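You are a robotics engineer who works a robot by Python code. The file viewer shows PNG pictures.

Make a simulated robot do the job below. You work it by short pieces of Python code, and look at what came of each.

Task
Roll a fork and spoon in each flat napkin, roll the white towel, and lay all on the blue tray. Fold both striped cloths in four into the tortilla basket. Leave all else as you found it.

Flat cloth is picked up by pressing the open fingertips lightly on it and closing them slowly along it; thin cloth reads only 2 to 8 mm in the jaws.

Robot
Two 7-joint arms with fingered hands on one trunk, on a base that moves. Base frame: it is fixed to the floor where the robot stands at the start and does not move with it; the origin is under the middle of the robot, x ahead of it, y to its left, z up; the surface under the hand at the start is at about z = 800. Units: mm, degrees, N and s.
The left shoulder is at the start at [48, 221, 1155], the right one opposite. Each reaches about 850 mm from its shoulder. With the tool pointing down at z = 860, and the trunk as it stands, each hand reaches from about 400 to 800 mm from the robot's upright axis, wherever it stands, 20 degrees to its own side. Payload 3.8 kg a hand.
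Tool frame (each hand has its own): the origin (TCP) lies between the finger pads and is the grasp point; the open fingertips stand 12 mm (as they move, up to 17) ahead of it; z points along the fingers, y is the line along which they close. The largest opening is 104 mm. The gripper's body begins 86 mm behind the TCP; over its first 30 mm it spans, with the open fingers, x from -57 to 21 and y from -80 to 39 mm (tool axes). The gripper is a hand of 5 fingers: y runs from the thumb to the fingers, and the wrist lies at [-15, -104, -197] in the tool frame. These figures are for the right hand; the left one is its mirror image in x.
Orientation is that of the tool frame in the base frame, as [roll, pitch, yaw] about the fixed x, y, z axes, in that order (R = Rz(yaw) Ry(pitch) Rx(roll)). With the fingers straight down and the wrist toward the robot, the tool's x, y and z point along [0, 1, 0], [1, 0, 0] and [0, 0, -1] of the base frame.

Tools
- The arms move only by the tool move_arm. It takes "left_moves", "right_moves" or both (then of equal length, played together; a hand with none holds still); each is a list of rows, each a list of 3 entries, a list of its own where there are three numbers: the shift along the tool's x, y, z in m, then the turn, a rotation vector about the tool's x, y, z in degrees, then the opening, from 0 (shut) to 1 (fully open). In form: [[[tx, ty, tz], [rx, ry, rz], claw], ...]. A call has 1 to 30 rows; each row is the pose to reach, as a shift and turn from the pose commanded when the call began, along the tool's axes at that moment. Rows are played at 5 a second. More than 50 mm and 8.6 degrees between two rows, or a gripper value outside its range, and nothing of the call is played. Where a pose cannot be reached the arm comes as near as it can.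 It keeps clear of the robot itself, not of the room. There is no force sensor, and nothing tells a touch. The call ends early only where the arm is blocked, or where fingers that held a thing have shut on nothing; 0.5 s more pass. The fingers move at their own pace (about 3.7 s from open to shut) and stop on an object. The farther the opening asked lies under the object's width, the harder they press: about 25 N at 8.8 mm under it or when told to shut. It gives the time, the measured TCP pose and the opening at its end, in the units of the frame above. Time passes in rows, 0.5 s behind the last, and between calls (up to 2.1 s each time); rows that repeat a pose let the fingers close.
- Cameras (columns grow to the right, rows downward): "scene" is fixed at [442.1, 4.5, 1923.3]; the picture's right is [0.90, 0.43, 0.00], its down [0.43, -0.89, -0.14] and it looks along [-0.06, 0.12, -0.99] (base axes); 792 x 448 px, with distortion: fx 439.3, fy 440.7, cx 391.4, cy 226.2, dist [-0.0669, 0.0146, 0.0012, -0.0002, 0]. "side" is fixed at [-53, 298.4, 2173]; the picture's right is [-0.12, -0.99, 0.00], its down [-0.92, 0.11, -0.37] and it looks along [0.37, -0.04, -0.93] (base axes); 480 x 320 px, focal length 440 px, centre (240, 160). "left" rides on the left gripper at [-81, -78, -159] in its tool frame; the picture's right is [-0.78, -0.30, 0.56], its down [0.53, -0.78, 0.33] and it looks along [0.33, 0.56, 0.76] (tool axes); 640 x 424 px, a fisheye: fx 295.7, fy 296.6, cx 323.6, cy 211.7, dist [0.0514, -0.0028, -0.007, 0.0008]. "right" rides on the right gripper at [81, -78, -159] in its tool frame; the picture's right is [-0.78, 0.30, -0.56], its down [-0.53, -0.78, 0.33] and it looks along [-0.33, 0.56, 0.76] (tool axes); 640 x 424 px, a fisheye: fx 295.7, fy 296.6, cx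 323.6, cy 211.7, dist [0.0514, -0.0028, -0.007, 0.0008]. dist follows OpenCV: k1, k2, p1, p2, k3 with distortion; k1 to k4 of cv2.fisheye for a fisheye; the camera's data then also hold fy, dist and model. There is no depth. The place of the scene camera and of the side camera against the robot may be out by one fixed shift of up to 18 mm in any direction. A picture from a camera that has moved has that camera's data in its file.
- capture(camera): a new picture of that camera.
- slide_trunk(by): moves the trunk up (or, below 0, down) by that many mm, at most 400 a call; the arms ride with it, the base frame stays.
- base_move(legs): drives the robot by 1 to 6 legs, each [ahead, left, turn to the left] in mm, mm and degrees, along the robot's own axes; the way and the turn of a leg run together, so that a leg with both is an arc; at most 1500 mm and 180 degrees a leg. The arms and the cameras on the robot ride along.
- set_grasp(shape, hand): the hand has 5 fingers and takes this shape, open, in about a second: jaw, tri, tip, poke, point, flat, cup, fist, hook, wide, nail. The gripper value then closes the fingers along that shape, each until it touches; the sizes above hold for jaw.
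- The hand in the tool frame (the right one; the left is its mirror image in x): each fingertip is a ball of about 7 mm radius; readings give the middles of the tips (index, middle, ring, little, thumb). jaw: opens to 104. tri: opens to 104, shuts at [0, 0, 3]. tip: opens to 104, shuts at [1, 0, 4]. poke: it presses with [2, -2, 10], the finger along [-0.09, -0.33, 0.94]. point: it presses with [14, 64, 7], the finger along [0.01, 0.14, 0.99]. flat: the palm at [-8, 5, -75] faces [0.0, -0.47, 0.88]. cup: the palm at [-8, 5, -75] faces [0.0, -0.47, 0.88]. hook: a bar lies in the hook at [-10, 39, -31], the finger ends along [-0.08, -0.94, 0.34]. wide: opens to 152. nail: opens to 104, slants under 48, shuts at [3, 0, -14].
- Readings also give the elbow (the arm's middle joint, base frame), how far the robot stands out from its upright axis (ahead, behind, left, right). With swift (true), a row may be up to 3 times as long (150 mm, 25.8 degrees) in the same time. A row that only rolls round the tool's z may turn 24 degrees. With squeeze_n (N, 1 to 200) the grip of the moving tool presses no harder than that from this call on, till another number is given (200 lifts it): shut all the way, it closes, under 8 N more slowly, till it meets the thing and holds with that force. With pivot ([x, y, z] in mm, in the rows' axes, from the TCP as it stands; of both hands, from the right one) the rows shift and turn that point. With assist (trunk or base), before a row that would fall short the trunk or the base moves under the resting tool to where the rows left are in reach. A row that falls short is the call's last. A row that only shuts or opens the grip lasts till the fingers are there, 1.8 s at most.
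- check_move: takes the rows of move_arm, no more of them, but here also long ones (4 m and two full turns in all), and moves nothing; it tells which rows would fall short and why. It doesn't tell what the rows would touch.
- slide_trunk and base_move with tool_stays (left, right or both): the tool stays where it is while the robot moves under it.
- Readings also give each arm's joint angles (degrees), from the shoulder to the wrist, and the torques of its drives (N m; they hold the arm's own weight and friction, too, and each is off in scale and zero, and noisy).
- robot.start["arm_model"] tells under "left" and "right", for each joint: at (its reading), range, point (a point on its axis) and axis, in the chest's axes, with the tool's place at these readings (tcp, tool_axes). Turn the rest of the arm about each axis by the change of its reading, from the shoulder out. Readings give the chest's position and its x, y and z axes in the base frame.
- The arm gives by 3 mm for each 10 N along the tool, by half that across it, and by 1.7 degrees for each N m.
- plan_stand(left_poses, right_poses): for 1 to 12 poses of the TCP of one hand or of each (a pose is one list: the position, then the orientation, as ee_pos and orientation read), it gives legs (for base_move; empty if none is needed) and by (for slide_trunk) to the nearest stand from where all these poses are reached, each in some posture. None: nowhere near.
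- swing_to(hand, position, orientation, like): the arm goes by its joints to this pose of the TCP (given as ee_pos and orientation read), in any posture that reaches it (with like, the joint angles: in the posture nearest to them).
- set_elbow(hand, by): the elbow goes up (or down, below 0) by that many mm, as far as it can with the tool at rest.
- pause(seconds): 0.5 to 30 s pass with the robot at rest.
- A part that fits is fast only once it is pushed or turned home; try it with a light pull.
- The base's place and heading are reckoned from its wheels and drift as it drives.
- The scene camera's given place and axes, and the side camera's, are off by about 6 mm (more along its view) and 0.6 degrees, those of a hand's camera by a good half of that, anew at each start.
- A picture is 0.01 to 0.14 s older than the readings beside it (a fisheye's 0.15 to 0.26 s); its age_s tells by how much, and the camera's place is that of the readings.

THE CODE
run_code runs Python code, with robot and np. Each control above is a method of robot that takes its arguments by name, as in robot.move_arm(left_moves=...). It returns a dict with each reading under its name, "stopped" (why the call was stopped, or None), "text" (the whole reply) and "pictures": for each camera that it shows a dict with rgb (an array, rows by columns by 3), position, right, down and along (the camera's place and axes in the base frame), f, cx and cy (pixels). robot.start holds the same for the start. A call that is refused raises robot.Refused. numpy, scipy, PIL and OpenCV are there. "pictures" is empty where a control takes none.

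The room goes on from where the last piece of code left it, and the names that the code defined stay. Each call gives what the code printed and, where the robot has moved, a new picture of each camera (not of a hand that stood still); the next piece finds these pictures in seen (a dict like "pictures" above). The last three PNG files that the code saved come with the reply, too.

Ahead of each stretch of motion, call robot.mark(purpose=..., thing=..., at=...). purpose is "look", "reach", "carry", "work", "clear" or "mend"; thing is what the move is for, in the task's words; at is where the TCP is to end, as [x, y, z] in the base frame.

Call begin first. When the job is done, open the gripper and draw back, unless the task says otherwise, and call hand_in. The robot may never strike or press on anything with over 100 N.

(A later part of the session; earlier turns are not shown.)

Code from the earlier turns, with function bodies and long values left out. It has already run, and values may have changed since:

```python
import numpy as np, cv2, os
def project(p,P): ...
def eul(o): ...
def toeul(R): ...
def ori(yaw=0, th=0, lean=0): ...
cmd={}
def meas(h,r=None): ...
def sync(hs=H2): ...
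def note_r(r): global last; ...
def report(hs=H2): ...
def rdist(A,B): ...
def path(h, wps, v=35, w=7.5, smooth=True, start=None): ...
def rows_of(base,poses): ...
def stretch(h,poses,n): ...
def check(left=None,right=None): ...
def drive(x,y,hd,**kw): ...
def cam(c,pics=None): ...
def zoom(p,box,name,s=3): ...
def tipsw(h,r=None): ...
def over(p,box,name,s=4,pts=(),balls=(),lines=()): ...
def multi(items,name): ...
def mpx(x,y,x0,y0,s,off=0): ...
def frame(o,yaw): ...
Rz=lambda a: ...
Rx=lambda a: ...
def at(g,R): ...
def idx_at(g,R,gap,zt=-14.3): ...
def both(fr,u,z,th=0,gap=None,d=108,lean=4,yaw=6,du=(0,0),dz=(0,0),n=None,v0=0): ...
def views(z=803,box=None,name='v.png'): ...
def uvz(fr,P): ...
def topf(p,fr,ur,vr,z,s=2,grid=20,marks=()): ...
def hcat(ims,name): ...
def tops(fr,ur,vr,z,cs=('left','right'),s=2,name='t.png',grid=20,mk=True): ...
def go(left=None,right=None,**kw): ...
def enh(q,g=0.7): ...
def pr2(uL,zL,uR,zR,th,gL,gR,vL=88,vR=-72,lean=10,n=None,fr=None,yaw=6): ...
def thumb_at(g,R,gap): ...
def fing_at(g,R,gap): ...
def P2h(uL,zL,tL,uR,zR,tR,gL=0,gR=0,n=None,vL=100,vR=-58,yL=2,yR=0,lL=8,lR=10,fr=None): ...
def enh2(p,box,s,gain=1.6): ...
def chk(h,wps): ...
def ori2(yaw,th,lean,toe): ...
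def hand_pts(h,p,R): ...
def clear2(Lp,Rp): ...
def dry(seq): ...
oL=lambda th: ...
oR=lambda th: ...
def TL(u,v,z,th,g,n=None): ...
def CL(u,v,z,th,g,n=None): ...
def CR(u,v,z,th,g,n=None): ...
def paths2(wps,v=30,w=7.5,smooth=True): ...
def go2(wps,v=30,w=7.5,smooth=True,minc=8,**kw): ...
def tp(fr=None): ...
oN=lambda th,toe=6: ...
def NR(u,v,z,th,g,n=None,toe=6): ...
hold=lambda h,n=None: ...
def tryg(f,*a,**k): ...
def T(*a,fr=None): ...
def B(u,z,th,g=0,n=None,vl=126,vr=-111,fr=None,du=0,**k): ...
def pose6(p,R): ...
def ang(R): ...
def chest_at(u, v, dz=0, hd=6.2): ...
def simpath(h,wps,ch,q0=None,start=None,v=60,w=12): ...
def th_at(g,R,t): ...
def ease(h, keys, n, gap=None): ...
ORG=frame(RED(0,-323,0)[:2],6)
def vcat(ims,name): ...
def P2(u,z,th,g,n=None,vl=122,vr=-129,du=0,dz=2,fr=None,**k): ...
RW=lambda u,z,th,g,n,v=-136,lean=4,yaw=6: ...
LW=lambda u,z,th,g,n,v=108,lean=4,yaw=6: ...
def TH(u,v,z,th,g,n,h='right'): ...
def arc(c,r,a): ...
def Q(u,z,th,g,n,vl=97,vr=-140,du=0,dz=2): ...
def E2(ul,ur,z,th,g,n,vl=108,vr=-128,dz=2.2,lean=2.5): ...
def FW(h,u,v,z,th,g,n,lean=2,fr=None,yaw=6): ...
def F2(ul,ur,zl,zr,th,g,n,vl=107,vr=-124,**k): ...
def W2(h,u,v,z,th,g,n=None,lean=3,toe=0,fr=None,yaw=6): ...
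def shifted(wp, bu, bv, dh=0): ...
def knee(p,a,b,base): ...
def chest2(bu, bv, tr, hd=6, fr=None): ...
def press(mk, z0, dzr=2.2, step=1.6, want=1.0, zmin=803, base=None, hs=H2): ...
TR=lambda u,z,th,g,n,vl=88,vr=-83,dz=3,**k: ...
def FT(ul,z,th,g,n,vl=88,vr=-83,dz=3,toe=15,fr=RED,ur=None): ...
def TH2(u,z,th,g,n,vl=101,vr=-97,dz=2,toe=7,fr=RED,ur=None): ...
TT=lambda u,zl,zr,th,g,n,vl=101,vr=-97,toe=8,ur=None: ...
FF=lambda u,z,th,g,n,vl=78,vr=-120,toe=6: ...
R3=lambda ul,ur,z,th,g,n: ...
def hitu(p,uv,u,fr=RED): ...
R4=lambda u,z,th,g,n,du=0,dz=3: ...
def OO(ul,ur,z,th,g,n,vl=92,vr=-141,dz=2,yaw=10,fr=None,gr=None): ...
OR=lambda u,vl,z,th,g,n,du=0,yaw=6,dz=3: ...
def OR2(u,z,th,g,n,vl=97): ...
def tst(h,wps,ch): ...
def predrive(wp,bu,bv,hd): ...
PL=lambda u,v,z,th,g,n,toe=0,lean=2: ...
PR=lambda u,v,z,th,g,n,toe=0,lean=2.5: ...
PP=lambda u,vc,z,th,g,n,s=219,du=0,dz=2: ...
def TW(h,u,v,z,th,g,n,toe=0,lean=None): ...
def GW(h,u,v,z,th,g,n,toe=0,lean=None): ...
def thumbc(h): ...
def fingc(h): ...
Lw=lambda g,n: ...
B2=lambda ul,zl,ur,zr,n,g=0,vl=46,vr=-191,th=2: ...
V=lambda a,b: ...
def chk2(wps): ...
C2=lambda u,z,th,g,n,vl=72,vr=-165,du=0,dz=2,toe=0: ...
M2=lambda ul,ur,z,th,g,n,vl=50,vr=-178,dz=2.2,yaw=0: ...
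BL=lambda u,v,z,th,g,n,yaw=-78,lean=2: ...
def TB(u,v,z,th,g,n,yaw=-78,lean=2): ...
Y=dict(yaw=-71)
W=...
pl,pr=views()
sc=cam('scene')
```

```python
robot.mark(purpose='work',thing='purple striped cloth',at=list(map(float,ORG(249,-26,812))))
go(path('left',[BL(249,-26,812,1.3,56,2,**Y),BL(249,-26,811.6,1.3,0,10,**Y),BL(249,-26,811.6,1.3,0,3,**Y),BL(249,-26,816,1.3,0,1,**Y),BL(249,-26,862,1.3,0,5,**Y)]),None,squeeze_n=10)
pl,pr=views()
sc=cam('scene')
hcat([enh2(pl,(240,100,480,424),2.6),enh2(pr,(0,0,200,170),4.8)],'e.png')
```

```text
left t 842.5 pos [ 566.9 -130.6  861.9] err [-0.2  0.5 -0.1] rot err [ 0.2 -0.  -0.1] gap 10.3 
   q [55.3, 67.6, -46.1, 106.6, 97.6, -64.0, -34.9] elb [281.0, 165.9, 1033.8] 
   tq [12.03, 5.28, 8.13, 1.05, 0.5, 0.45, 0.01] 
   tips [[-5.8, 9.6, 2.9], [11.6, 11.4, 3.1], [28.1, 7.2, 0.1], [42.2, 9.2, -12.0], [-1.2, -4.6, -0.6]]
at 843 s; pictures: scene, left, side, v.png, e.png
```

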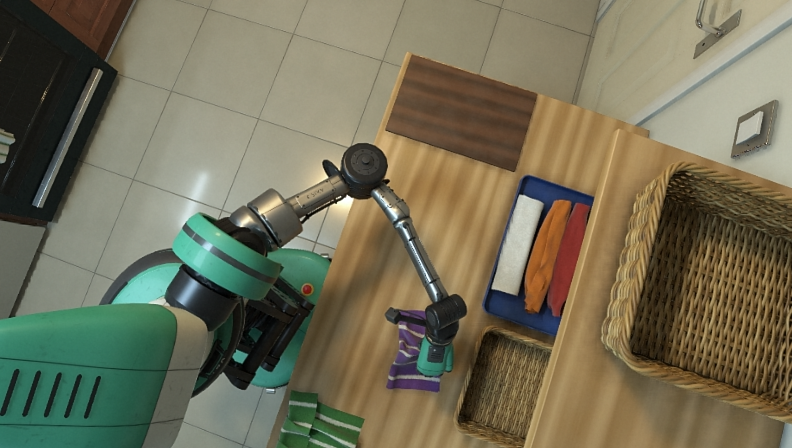

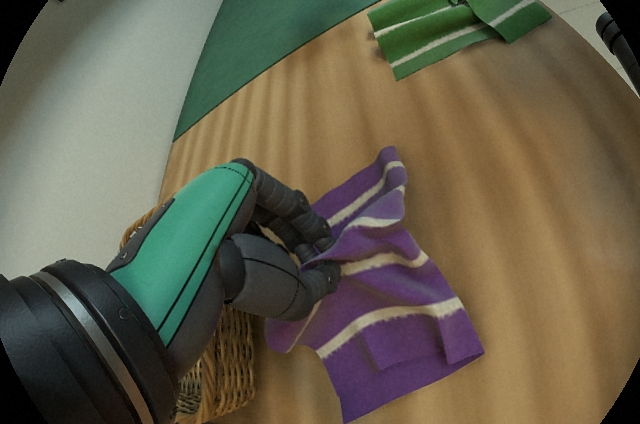

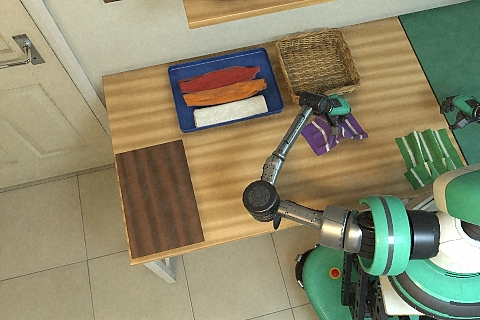

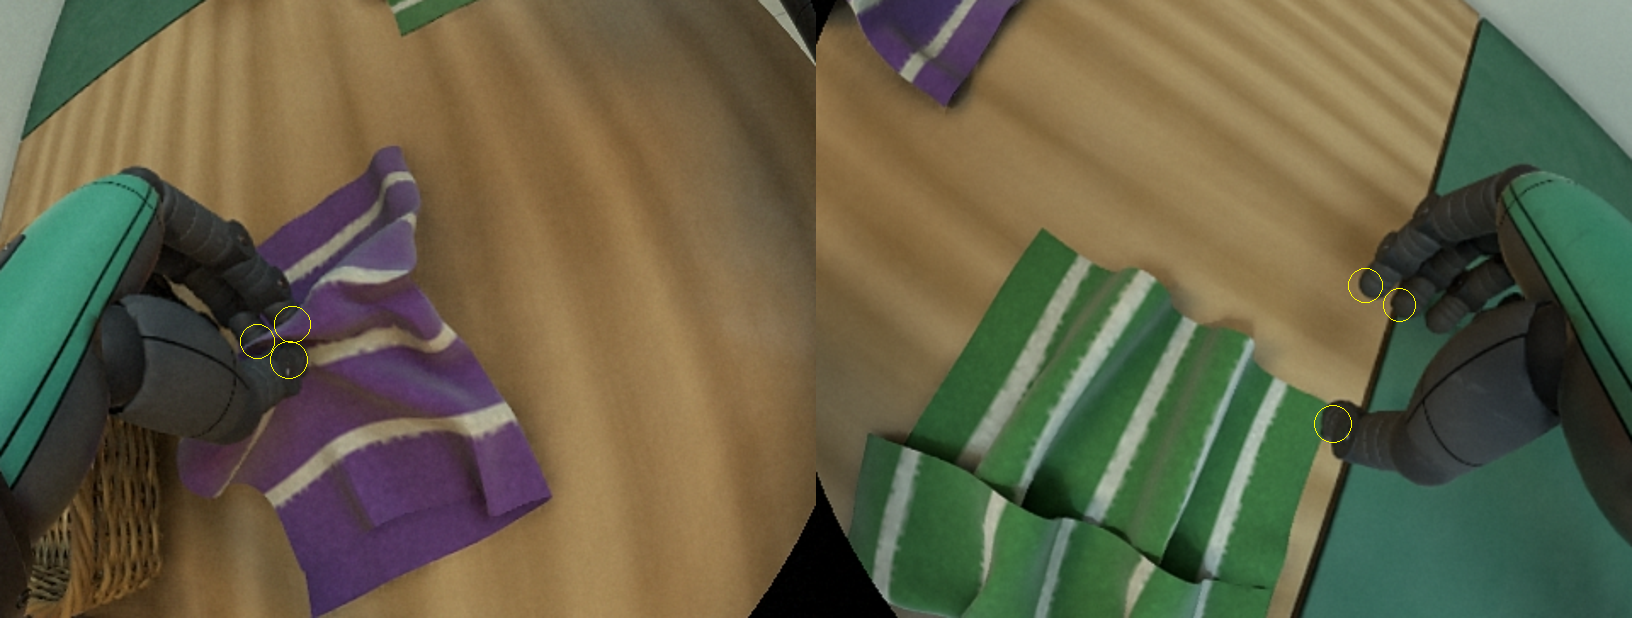

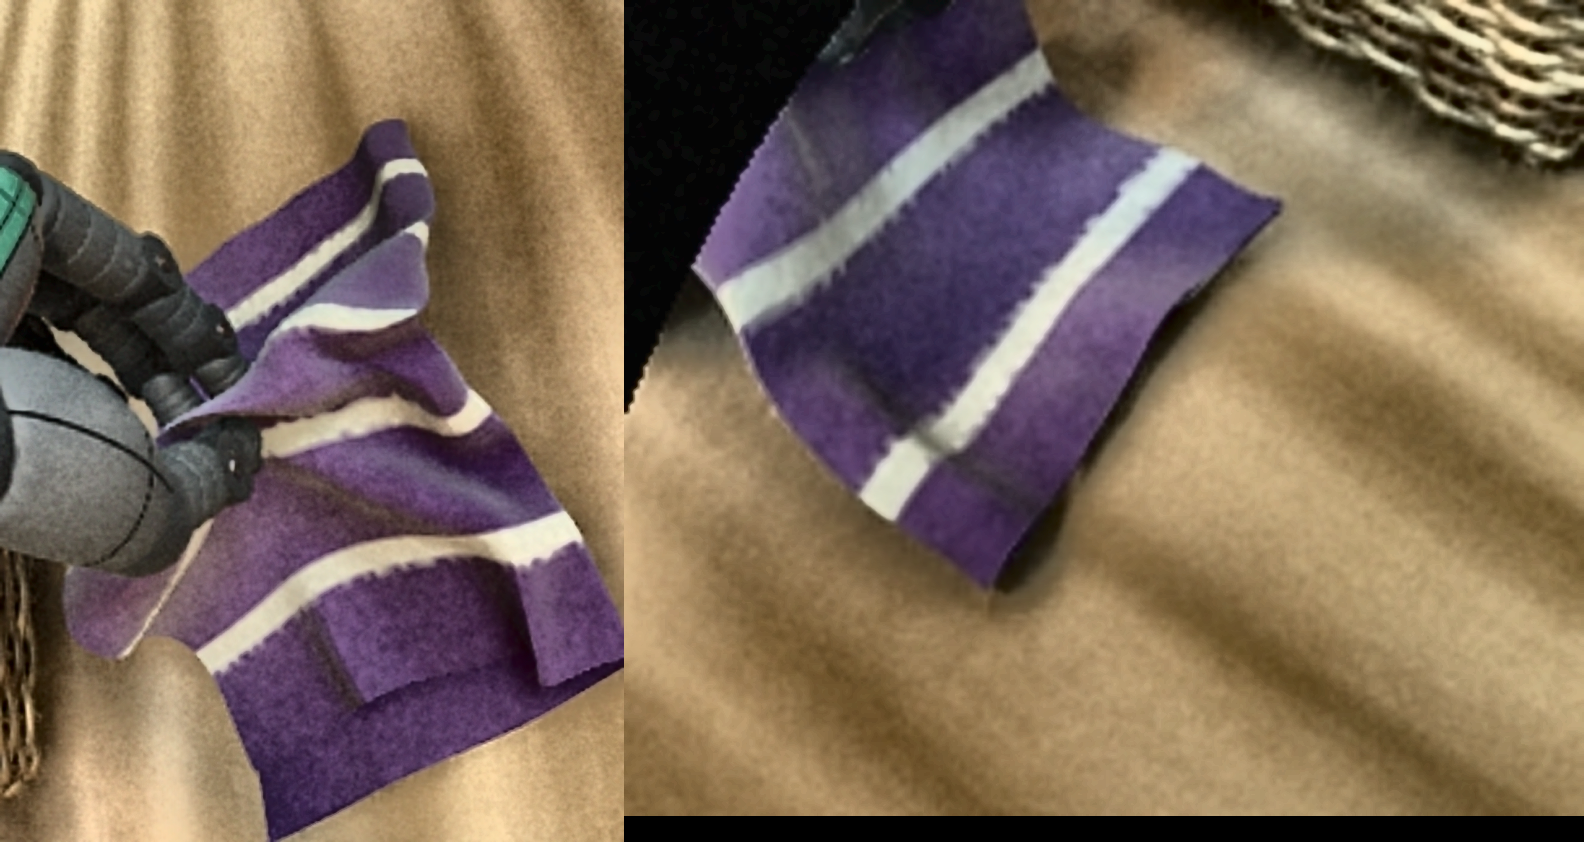

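```python
def chk1(h,wps,v=30):
    A=path(h,wps,v=v); n=len(A); idx=sorted(set(np.linspace(0,n-1,min(n,30)).round().astype(int)))
    r=robot.check_move(**{h+'_moves':rows_of(cmd[h],[A[i] for i in idx])}); print(n,'rows',r['text'][:330].split('\nleft fingertips')[0].split('\nright fingertips')[0])
W=[BL(249,-26,940,1.3,0,5,**Y),BL(290,-28,1005,5,0,5,yaw=-45),BL(400,-32,1015,8,0,8,yaw=5,lean=0)]
chk1('left',W)
for th in (5,10,14,18): print(th,end=' '); chk1('left',W+[BL(430,-32,935,th,0,3,yaw=5,lean=0),BL(530,-32,824,th,0,3,yaw=5,lean=0),BL(552,-32,826,th+3,20,3,yaw=5,lean=0)])
robot.mark(purpose='carry',thing='purple striped cloth',at=list(map(float,ORG(400,-32,1015))))
go(path('left',W,v=30),None,squeeze_n=10)
pl,pr=views()
sc=cam('scene'); ps=cam('side')
hcat([enh2(pl,(240,140,480,400),3.2),enh2(pr,(0,0,260,200),3.5)],'e.png')
hcat([topf(pl,ORG,(330,650),(-200,130),873,2.4,20),topf(pl,ORG,(330,650),(-200,130),808,2.4,20)],'t.png'); tp(ORG)
```

```text
18 rows every row is in reach
5 29 rows every row is in reach
10 29 rows every row is in reach
14 29 rows every row is in reach
18 29 rows every row is in reach
left t 846.6 pos [ 718.1 -121.  1014.8] err [ 0.2  0.2 -0.2] rot err [-0.1 -0.1  0.2] gap 10.3 
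   q [82.8, 48.9, -53.0, 97.5, 44.8, -85.8, 49.0] elb [371.0, 96.1, 1064.8] 
   tq [16.2, 1.94, 7.48, 1.31, -0.77, 0.4, -0.01] 
   tips [[-5.8, 9.6, 2.9], [11.6, 11.4, 3.1], [28.1, 7.2, 0.1], [42.2, 9.2, -12.0], [-1.2, -4.6, -0.6]]
left [[410.0, -37.7, 1013.3], [412.1, -20.3, 1013.3], [407.7, -3.8, 1015.7], [395.6, -32.9, 1014.7]]
right [[189.2, -373.9, 890.4], [189.6, -391.6, 890.4], [189.6, -408.8, 893.7], [130.0, -379.3, 891.3]]
at 848 s; pictures: scene, left, side, v.png, e.png, t.png
```

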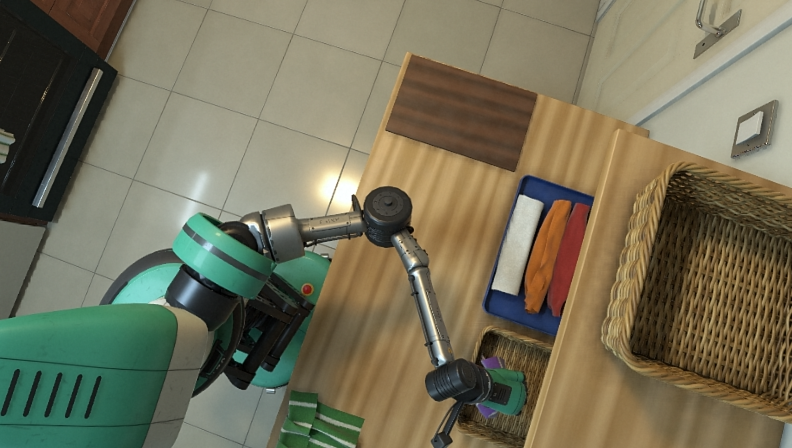

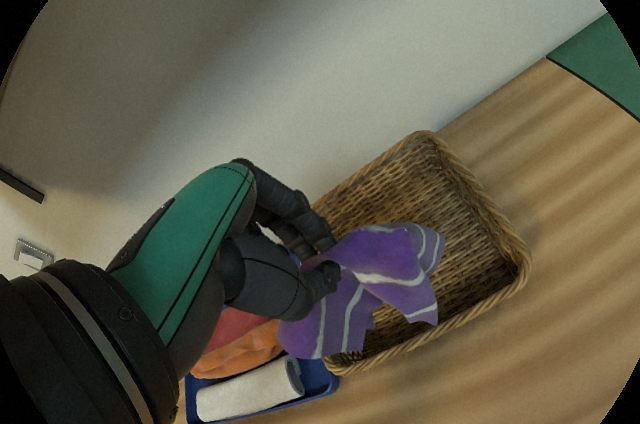

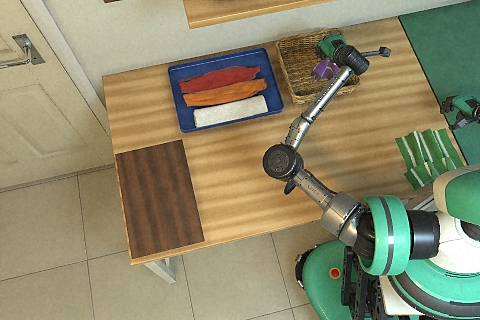

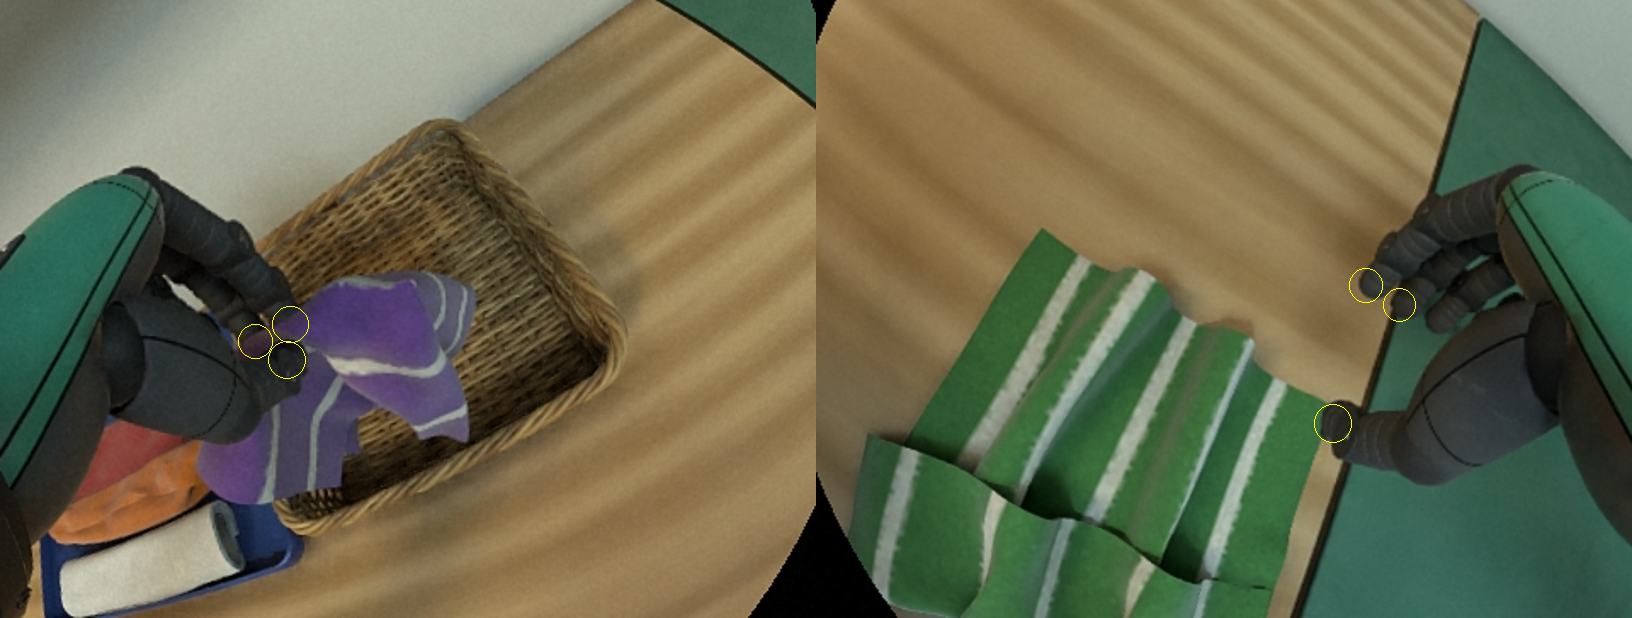

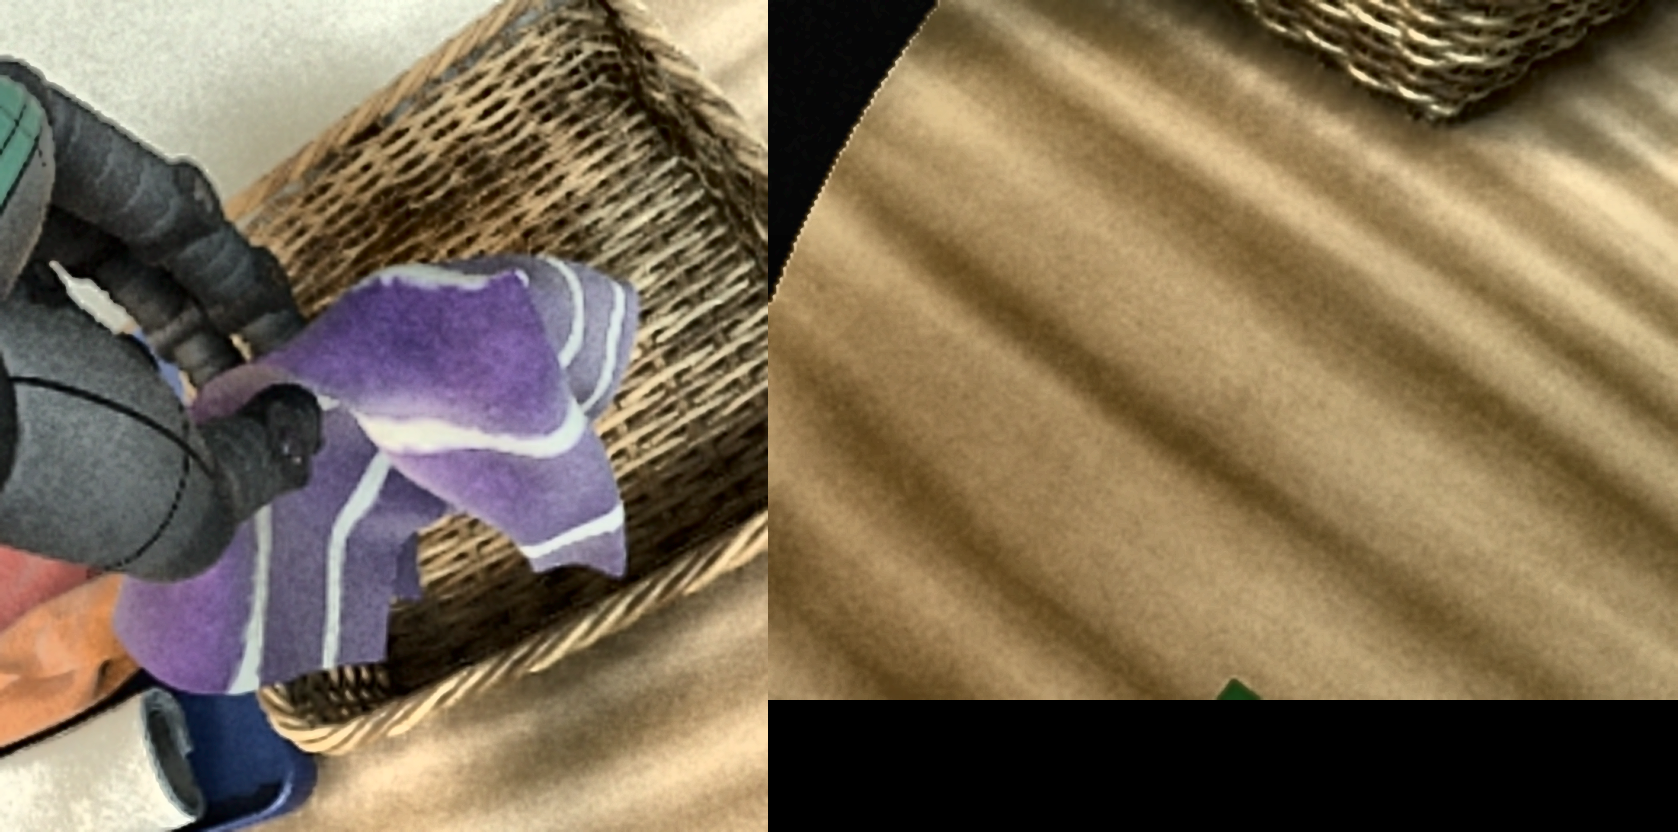

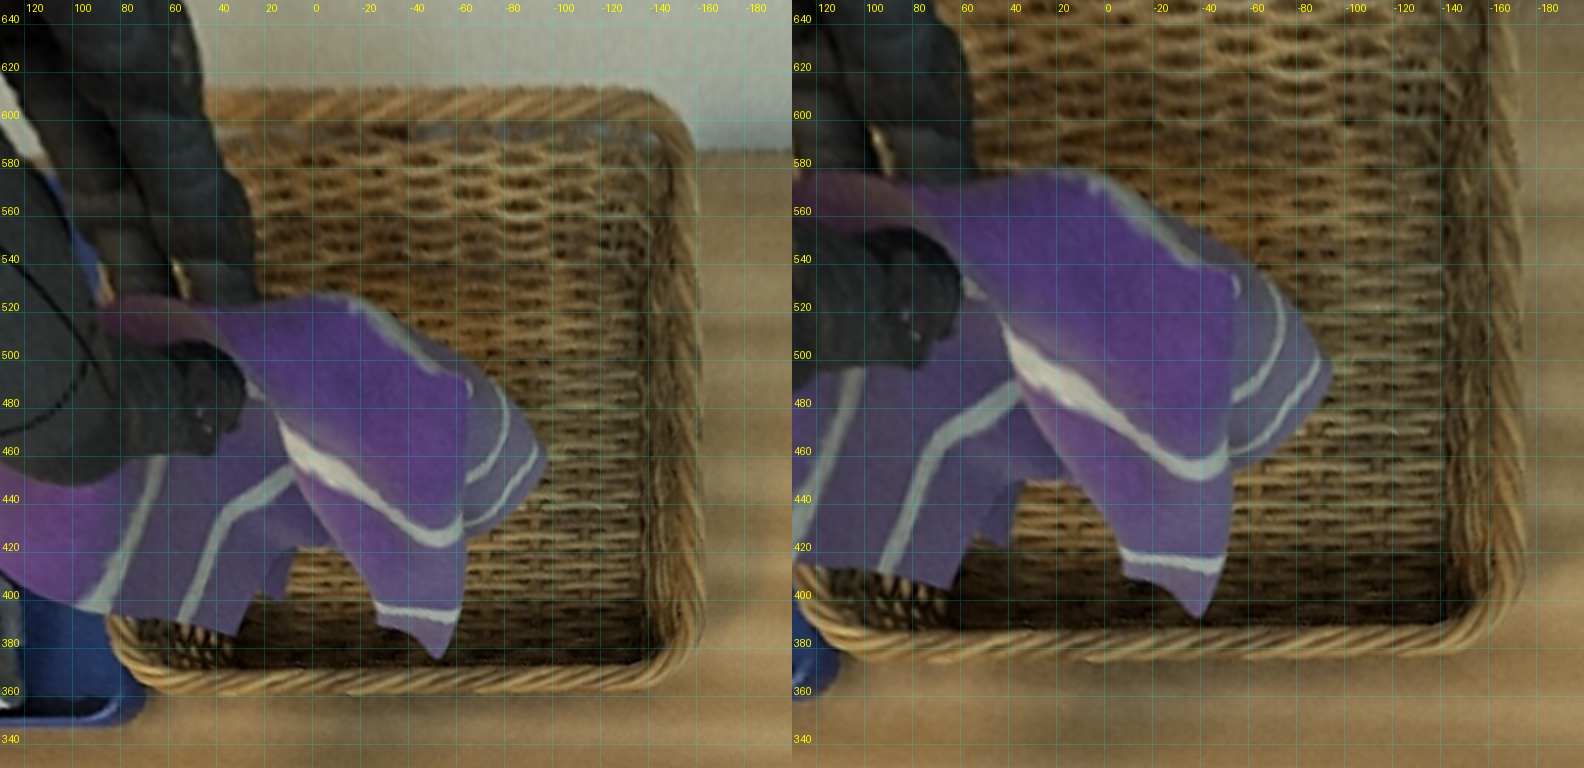

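```python
KB=lambda u,z,th,g,n,v=-40,lean=0: BL(u,v,z,th,g,n,yaw=6,lean=lean)
robot.mark(purpose='carry',thing='purple striped cloth',at=list(map(float,ORG(525,-40,834))))
go(path('left',[KB(422,985,7,0,2),KB(424,945,6,0,2),KB(436,925,5,0,2),KB(505,856,5,0,6),KB(525,836,5,0,3)],v=30),None,squeeze_n=10)
pl,pr=views()
sc=cam('scene'); ps=cam('side')
hcat([enh2(pl,(200,140,520,424),3),enh2(sc,(440,315,560,448),6)],'e.png')
hcat([topf(pl,ORG,(350,630),(-180,110),812,2.7,20,uvz(ORG,tipsw('left')[[0,1,2,4]])),topf(ps,ORG,(350,630),(-180,110),812,2.7,20)],'t.png'); tp(ORG)
```

```text
left t 851.6 pos [ 842.7 -115.7  835.7] err [-0.4  0.4 -0.3] rot err [0.2 0.1 0. ] gap 10.3 
   q [78.6, 27.3, -59.1, 49.7, 38.4, -56.8, 36.9] elb [411.2, -3.1, 1025.0] 
   tq [18.81, 2.47, 4.92, 3.11, -0.56, 0.54, 0.04] 
   tips [[-5.8, 9.6, 2.9], [11.6, 11.4, 3.1], [28.1, 7.2, 0.1], [42.2, 9.2, -12.0], [-1.2, -4.6, -0.6]]
left [[534.5, -45.3, 833.6], [536.3, -27.9, 833.6], [531.9, -11.4, 836.3], [520.0, -40.7, 835.9]]
right [[189.0, -373.8, 890.6], [189.4, -391.5, 890.7], [189.4, -408.6, 893.9], [129.8, -379.2, 891.5]]
at 852 s; pictures: scene, left, side, v.png, e.png, t.png
```

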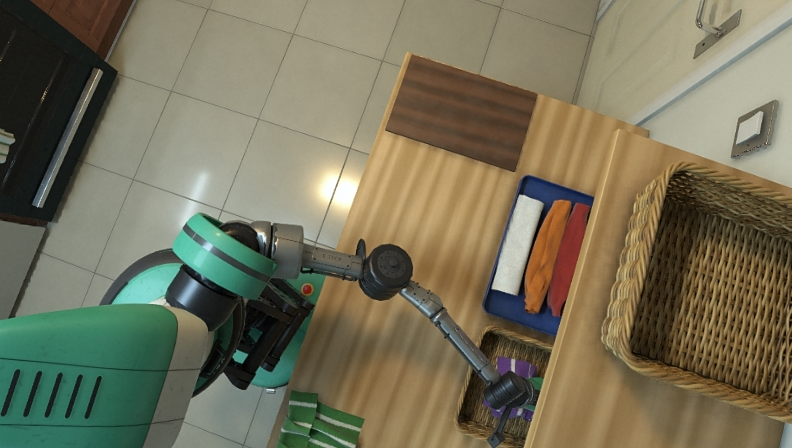

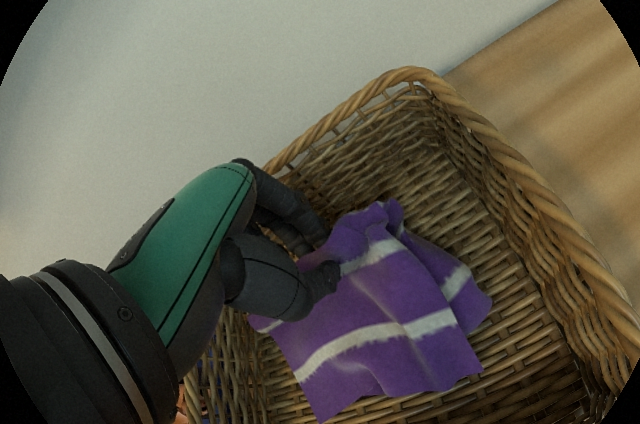

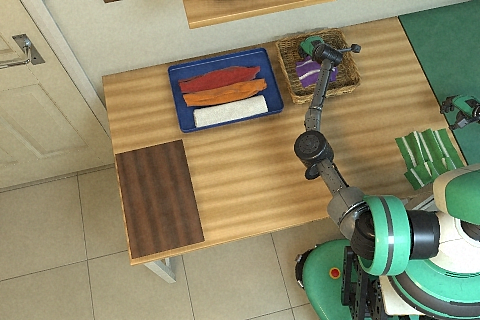

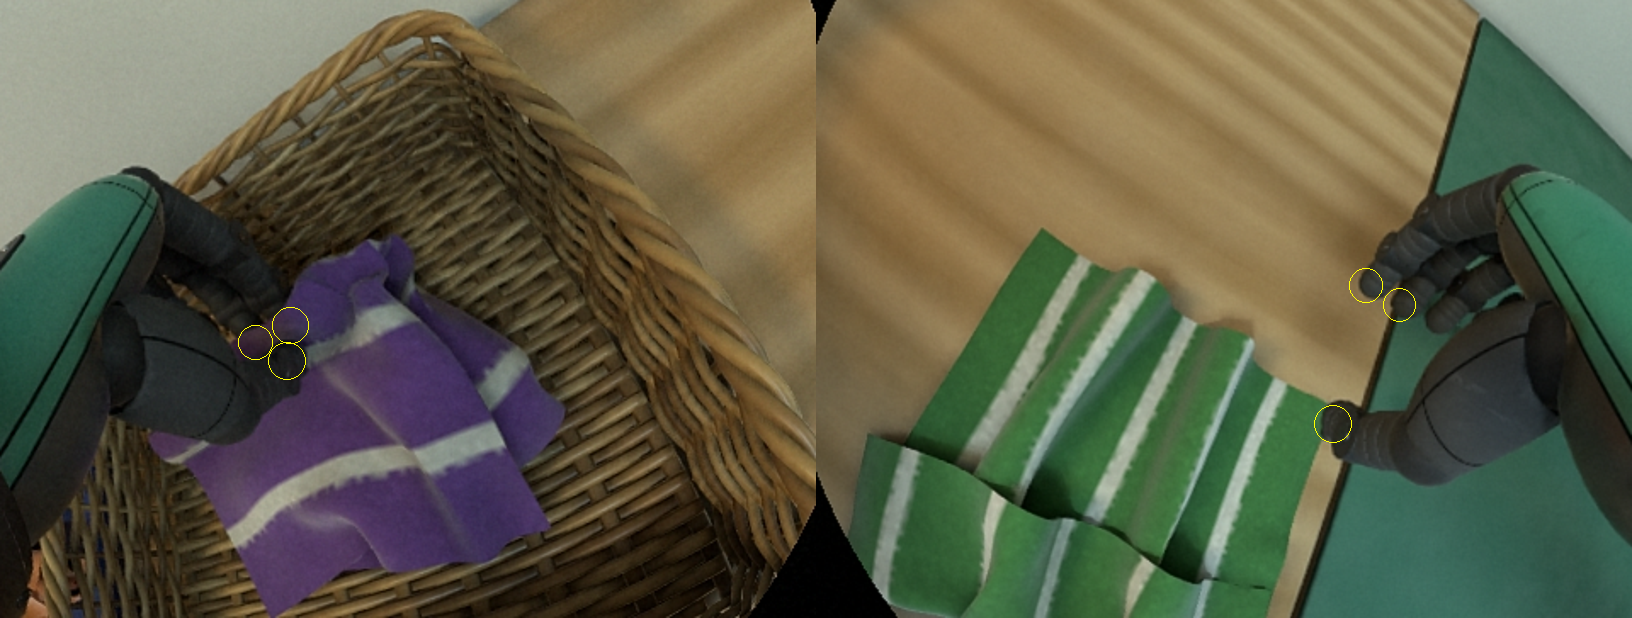

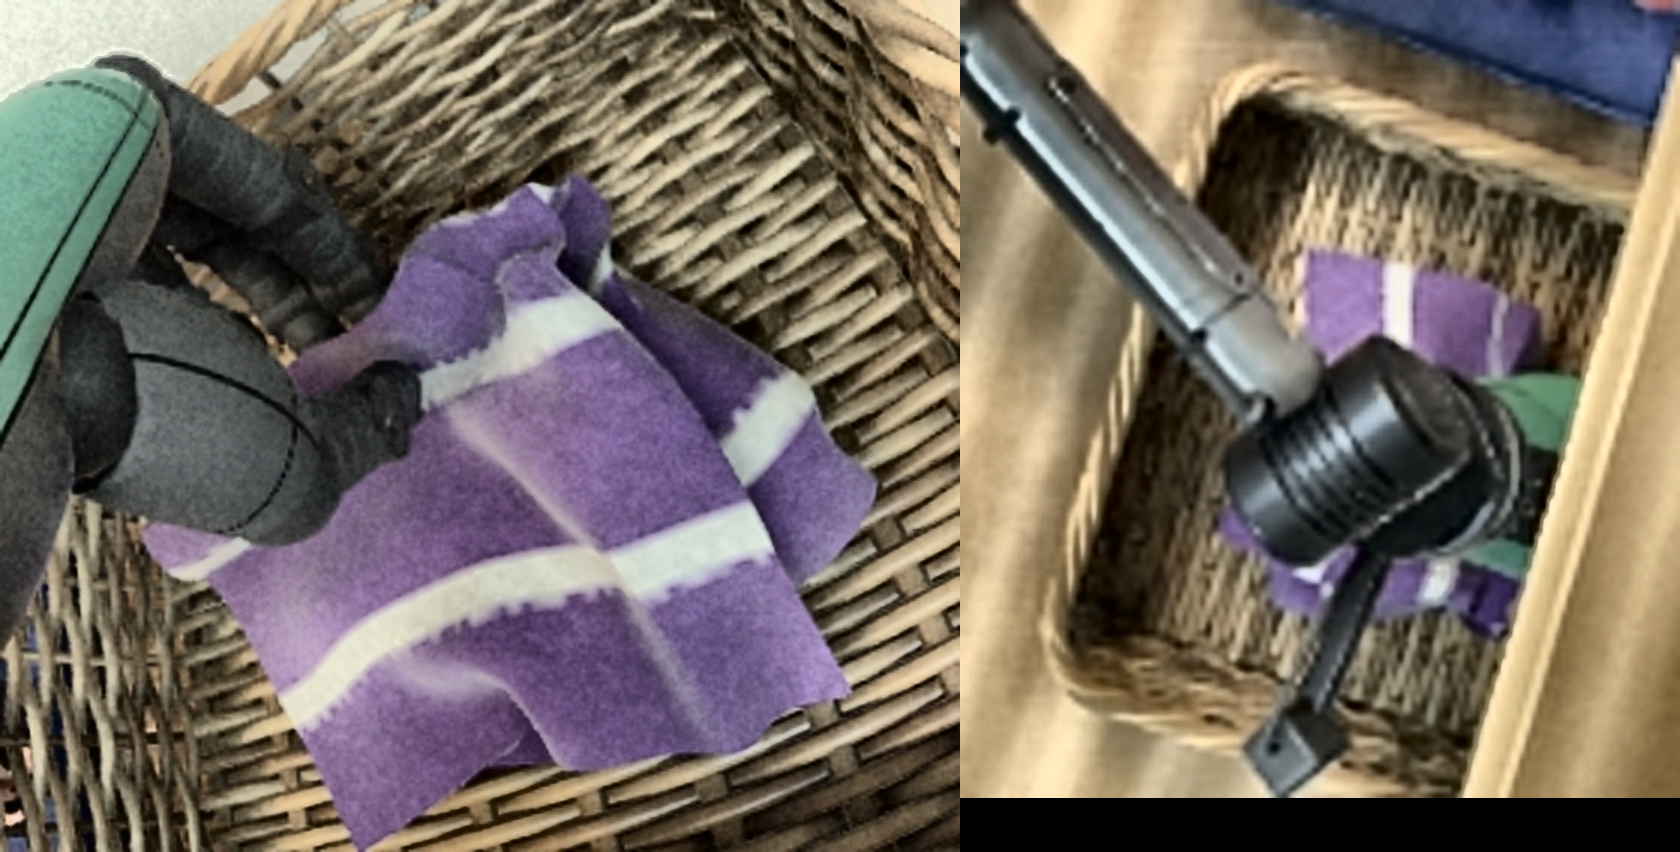

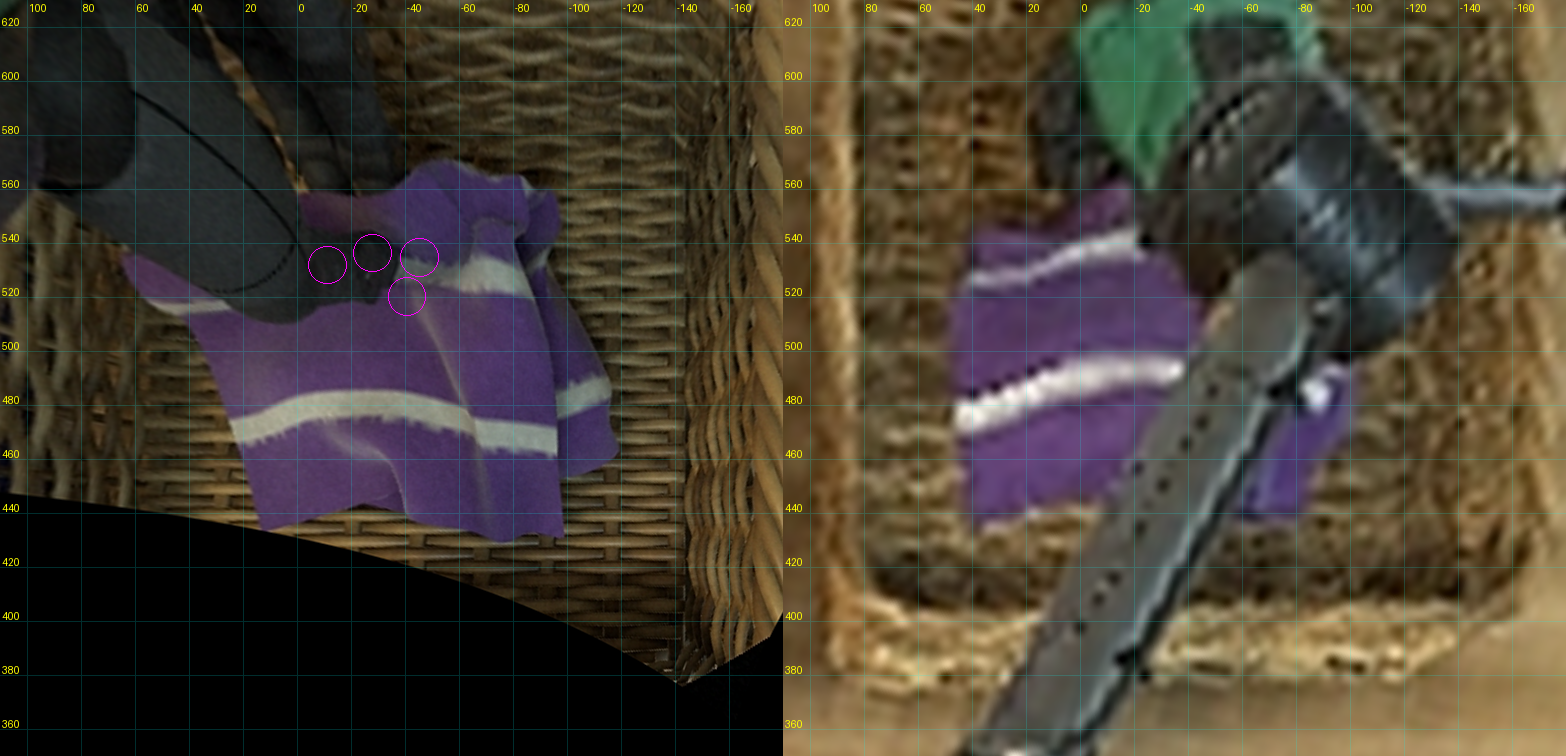

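```python
robot.mark(purpose='clear',thing='purple striped cloth',at=list(map(float,ORG(490,-30,930))))
go(path('left',[KB(530,828,8,0,2),KB(533,827,10,22,5),KB(546,830,13,26,3),KB(542,860,12,30,2),KB(490,935,6,36,4,v=-20)],v=30),None,squeeze_n=10)
pl,pr=views()
sc=cam('scene'); ps=cam('side')
hcat([enh2(pl,(230,130,520,424),3),enh2(sc,(440,315,560,448),6)],'e.png')
hcat([topf(pl,ORG,(350,630),(-180,110),815,2.7,20),topf(ps,ORG,(350,630),(-180,110),815,2.7,20)],'t.png'); tp(ORG)
```

```text
left t 855.4 pos [806.  -99.4 934.9] err [-0.2  0.5 -0.1] rot err [-0.3 -0.   0.2] gap 35.0 
   q [81.6, 39.0, -56.5, 70.9, 41.9, -70.5, 40.0] elb [394.9, 52.1, 1048.1] 
   tq [18.49, 1.96, 6.78, 2.24, -0.45, 0.53, -0.09] 
   tips [[-5.3, 25.2, 4.5], [10.7, 24.7, 4.5], [27.4, 25.7, 0.4], [41.7, 26.9, -11.8], [0.6, -26.0, 3.5]]
left [[515.4, -24.7, 933.1], [514.9, -8.7, 933.0], [515.4, 8.0, 937.0], [464.4, -19.0, 928.7]]
right [[189.0, -373.7, 890.5], [189.4, -391.5, 890.5], [189.4, -408.6, 893.8], [129.8, -379.2, 891.4]]
at 855 s; pictures: scene, left, side, v.png, e.png, t.png
```

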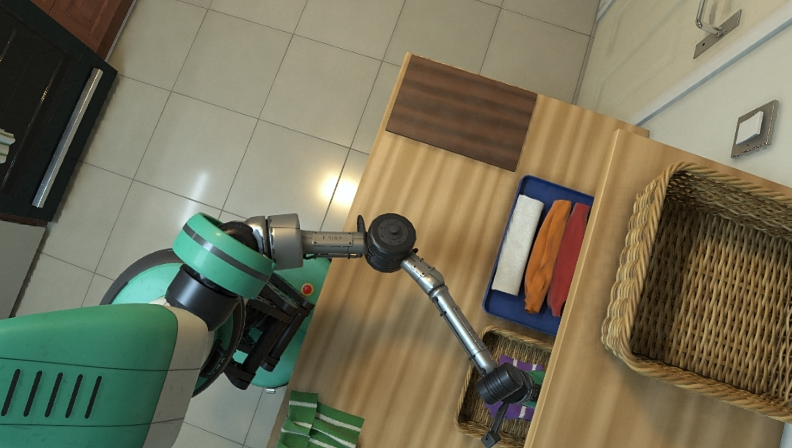

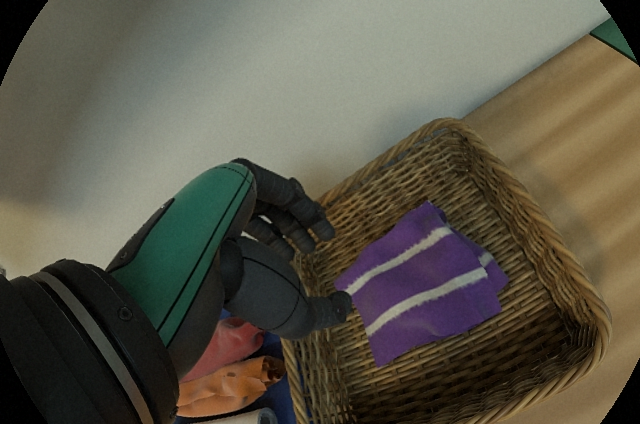

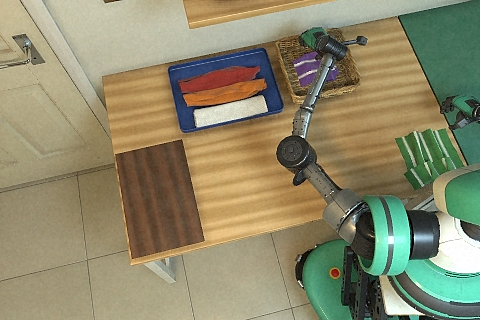

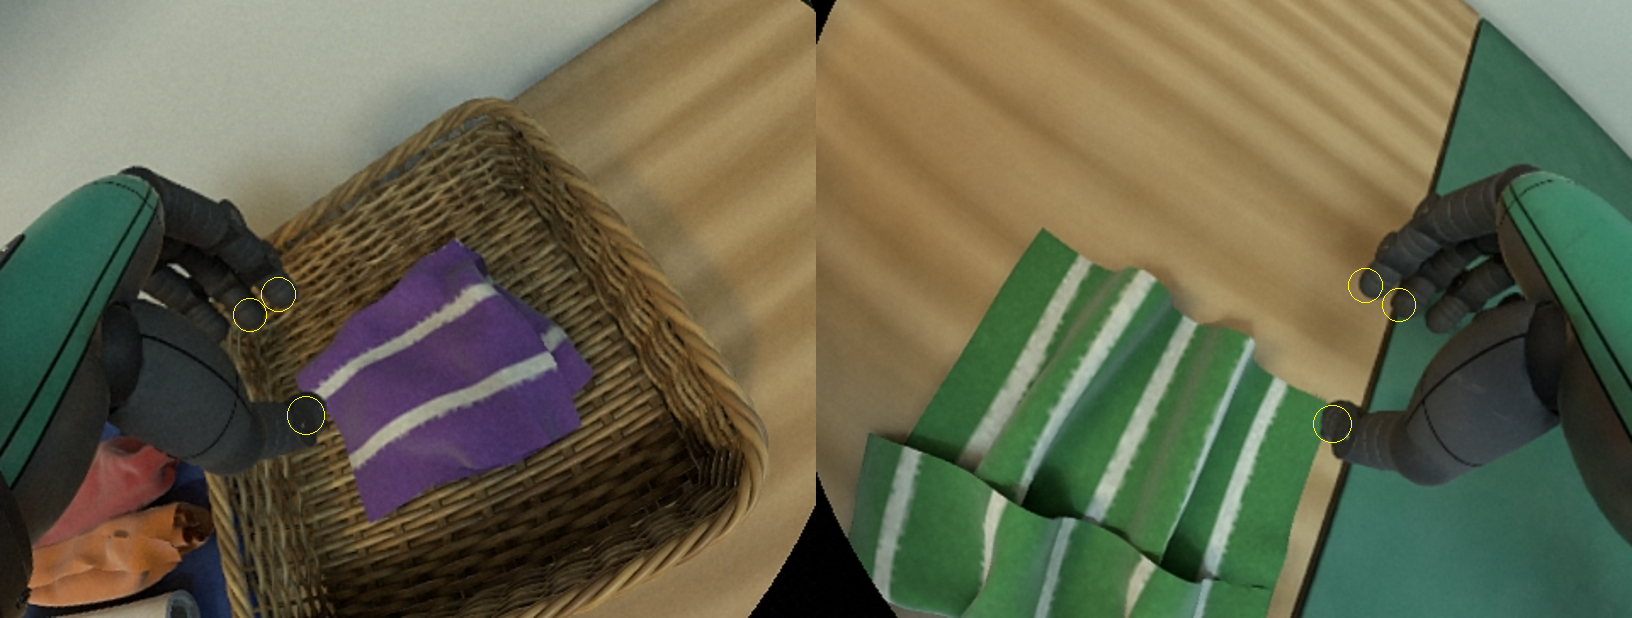

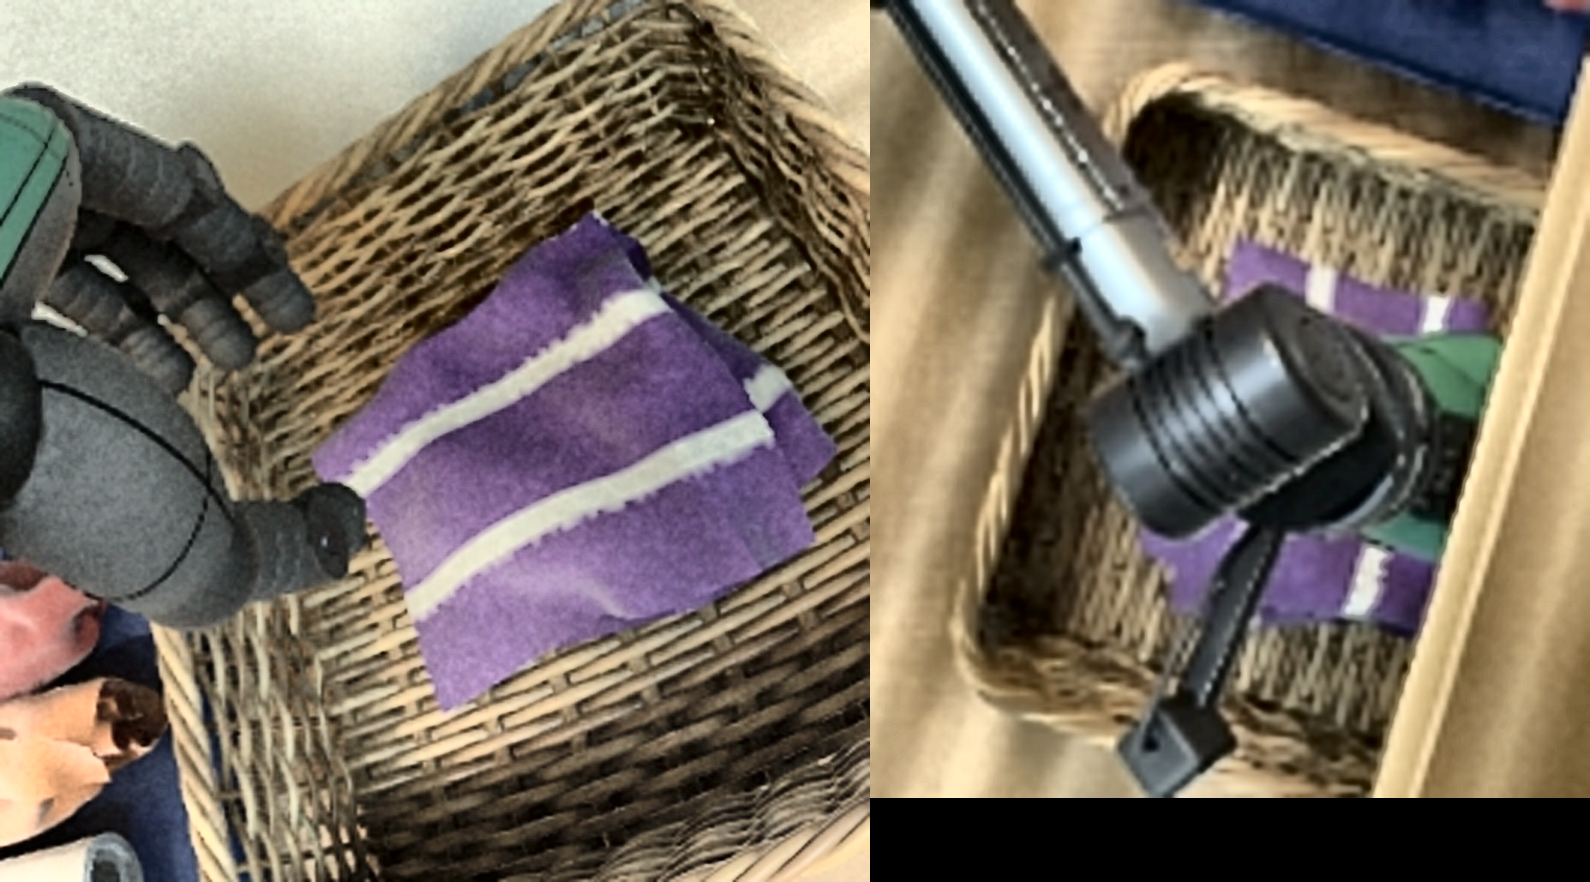

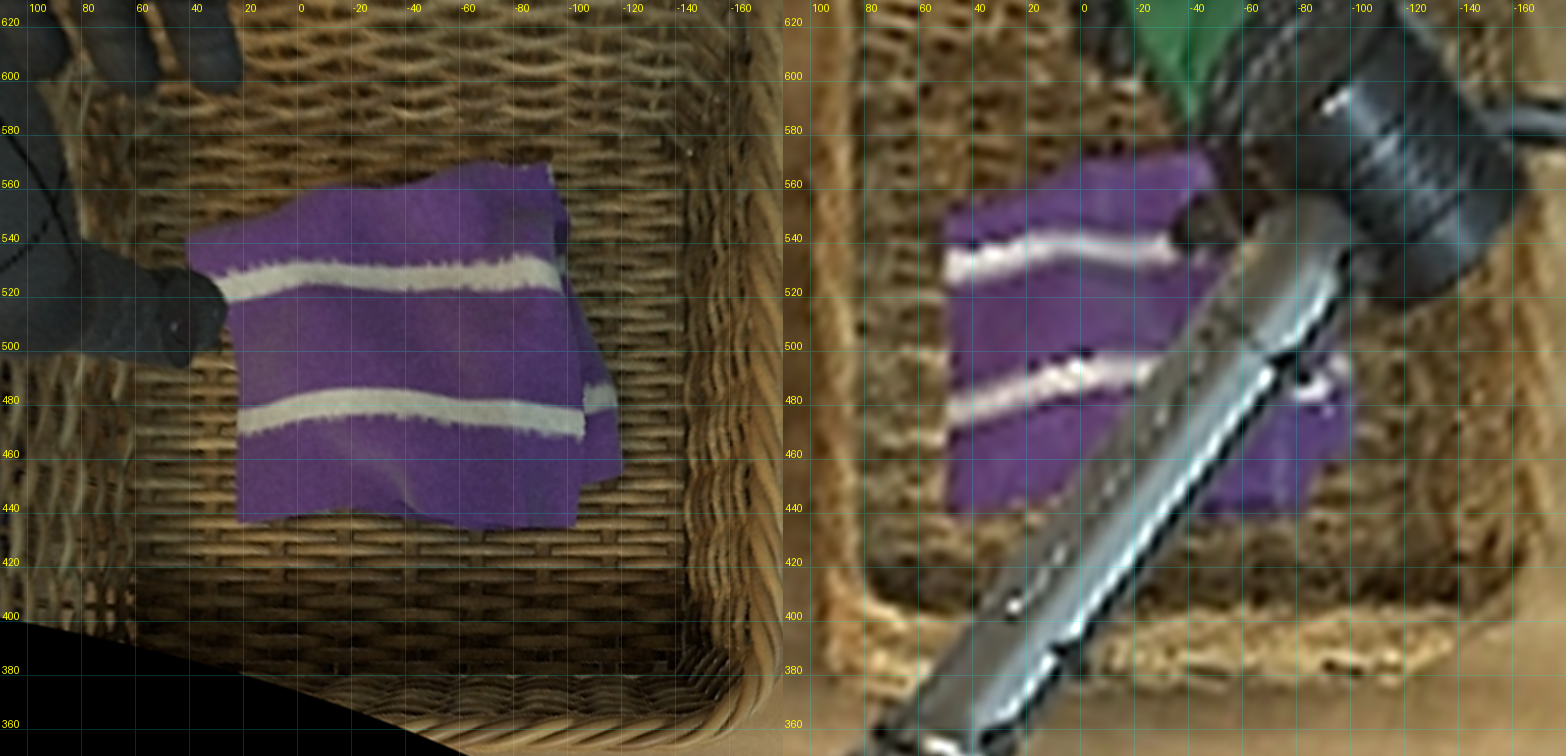

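```python
robot.mark(purpose='reach',thing='green striped cloth',at=list(map(float,ORG(335,-40,905))))
go(path('left',[KB(420,935,8,40,3,v=-20),KB(340,900,10,45,4,v=-30,lean=2)],v=30),None,squeeze_n=4)
pl2=cam('left'); sc=cam('scene'); ps=cam('side')
c=project(pl2,ORG(490,-40,815)); print(c)
x,y=int(c[0]),int(c[1])
hcat([enh2(pl2,(x-95,y-75,x+95,y+75),5),enh2(ps,(275,25,365,105),9)],'e.png')
hcat([topf(pl2,ORG,(400,610),(-150,70),815,2.4,20),topf(ps,ORG,(400,610),(-140,80),815,2.4,20),topf(sc,ORG,(400,610),(-140,80),815,2.4,20)],'t.png')
```

```text
left t 857.2 pos [ 657.6 -125.5  899.7] err [-0.4  0.  -0.3] rot err [-0.  -0.1  0.3] gap 43.3 
   q [67.1, 60.4, -58.0, 115.6, 35.0, -75.7, 66.2] elb [319.0, 140.1, 1033.0] 
   tq [13.25, 3.35, 8.16, 1.22, -0.74, 0.32, -0.06] 
   tips [[-5.9, 29.7, 3.9], [11.7, 30.0, 4.7], [27.7, 30.2, 0.4], [42.9, 32.5, -12.2], [0.5, -29.9, 3.4]]
[347.50750219 181.90944924]
at 857 s; pictures: scene, left, side, e.png, t.png
```

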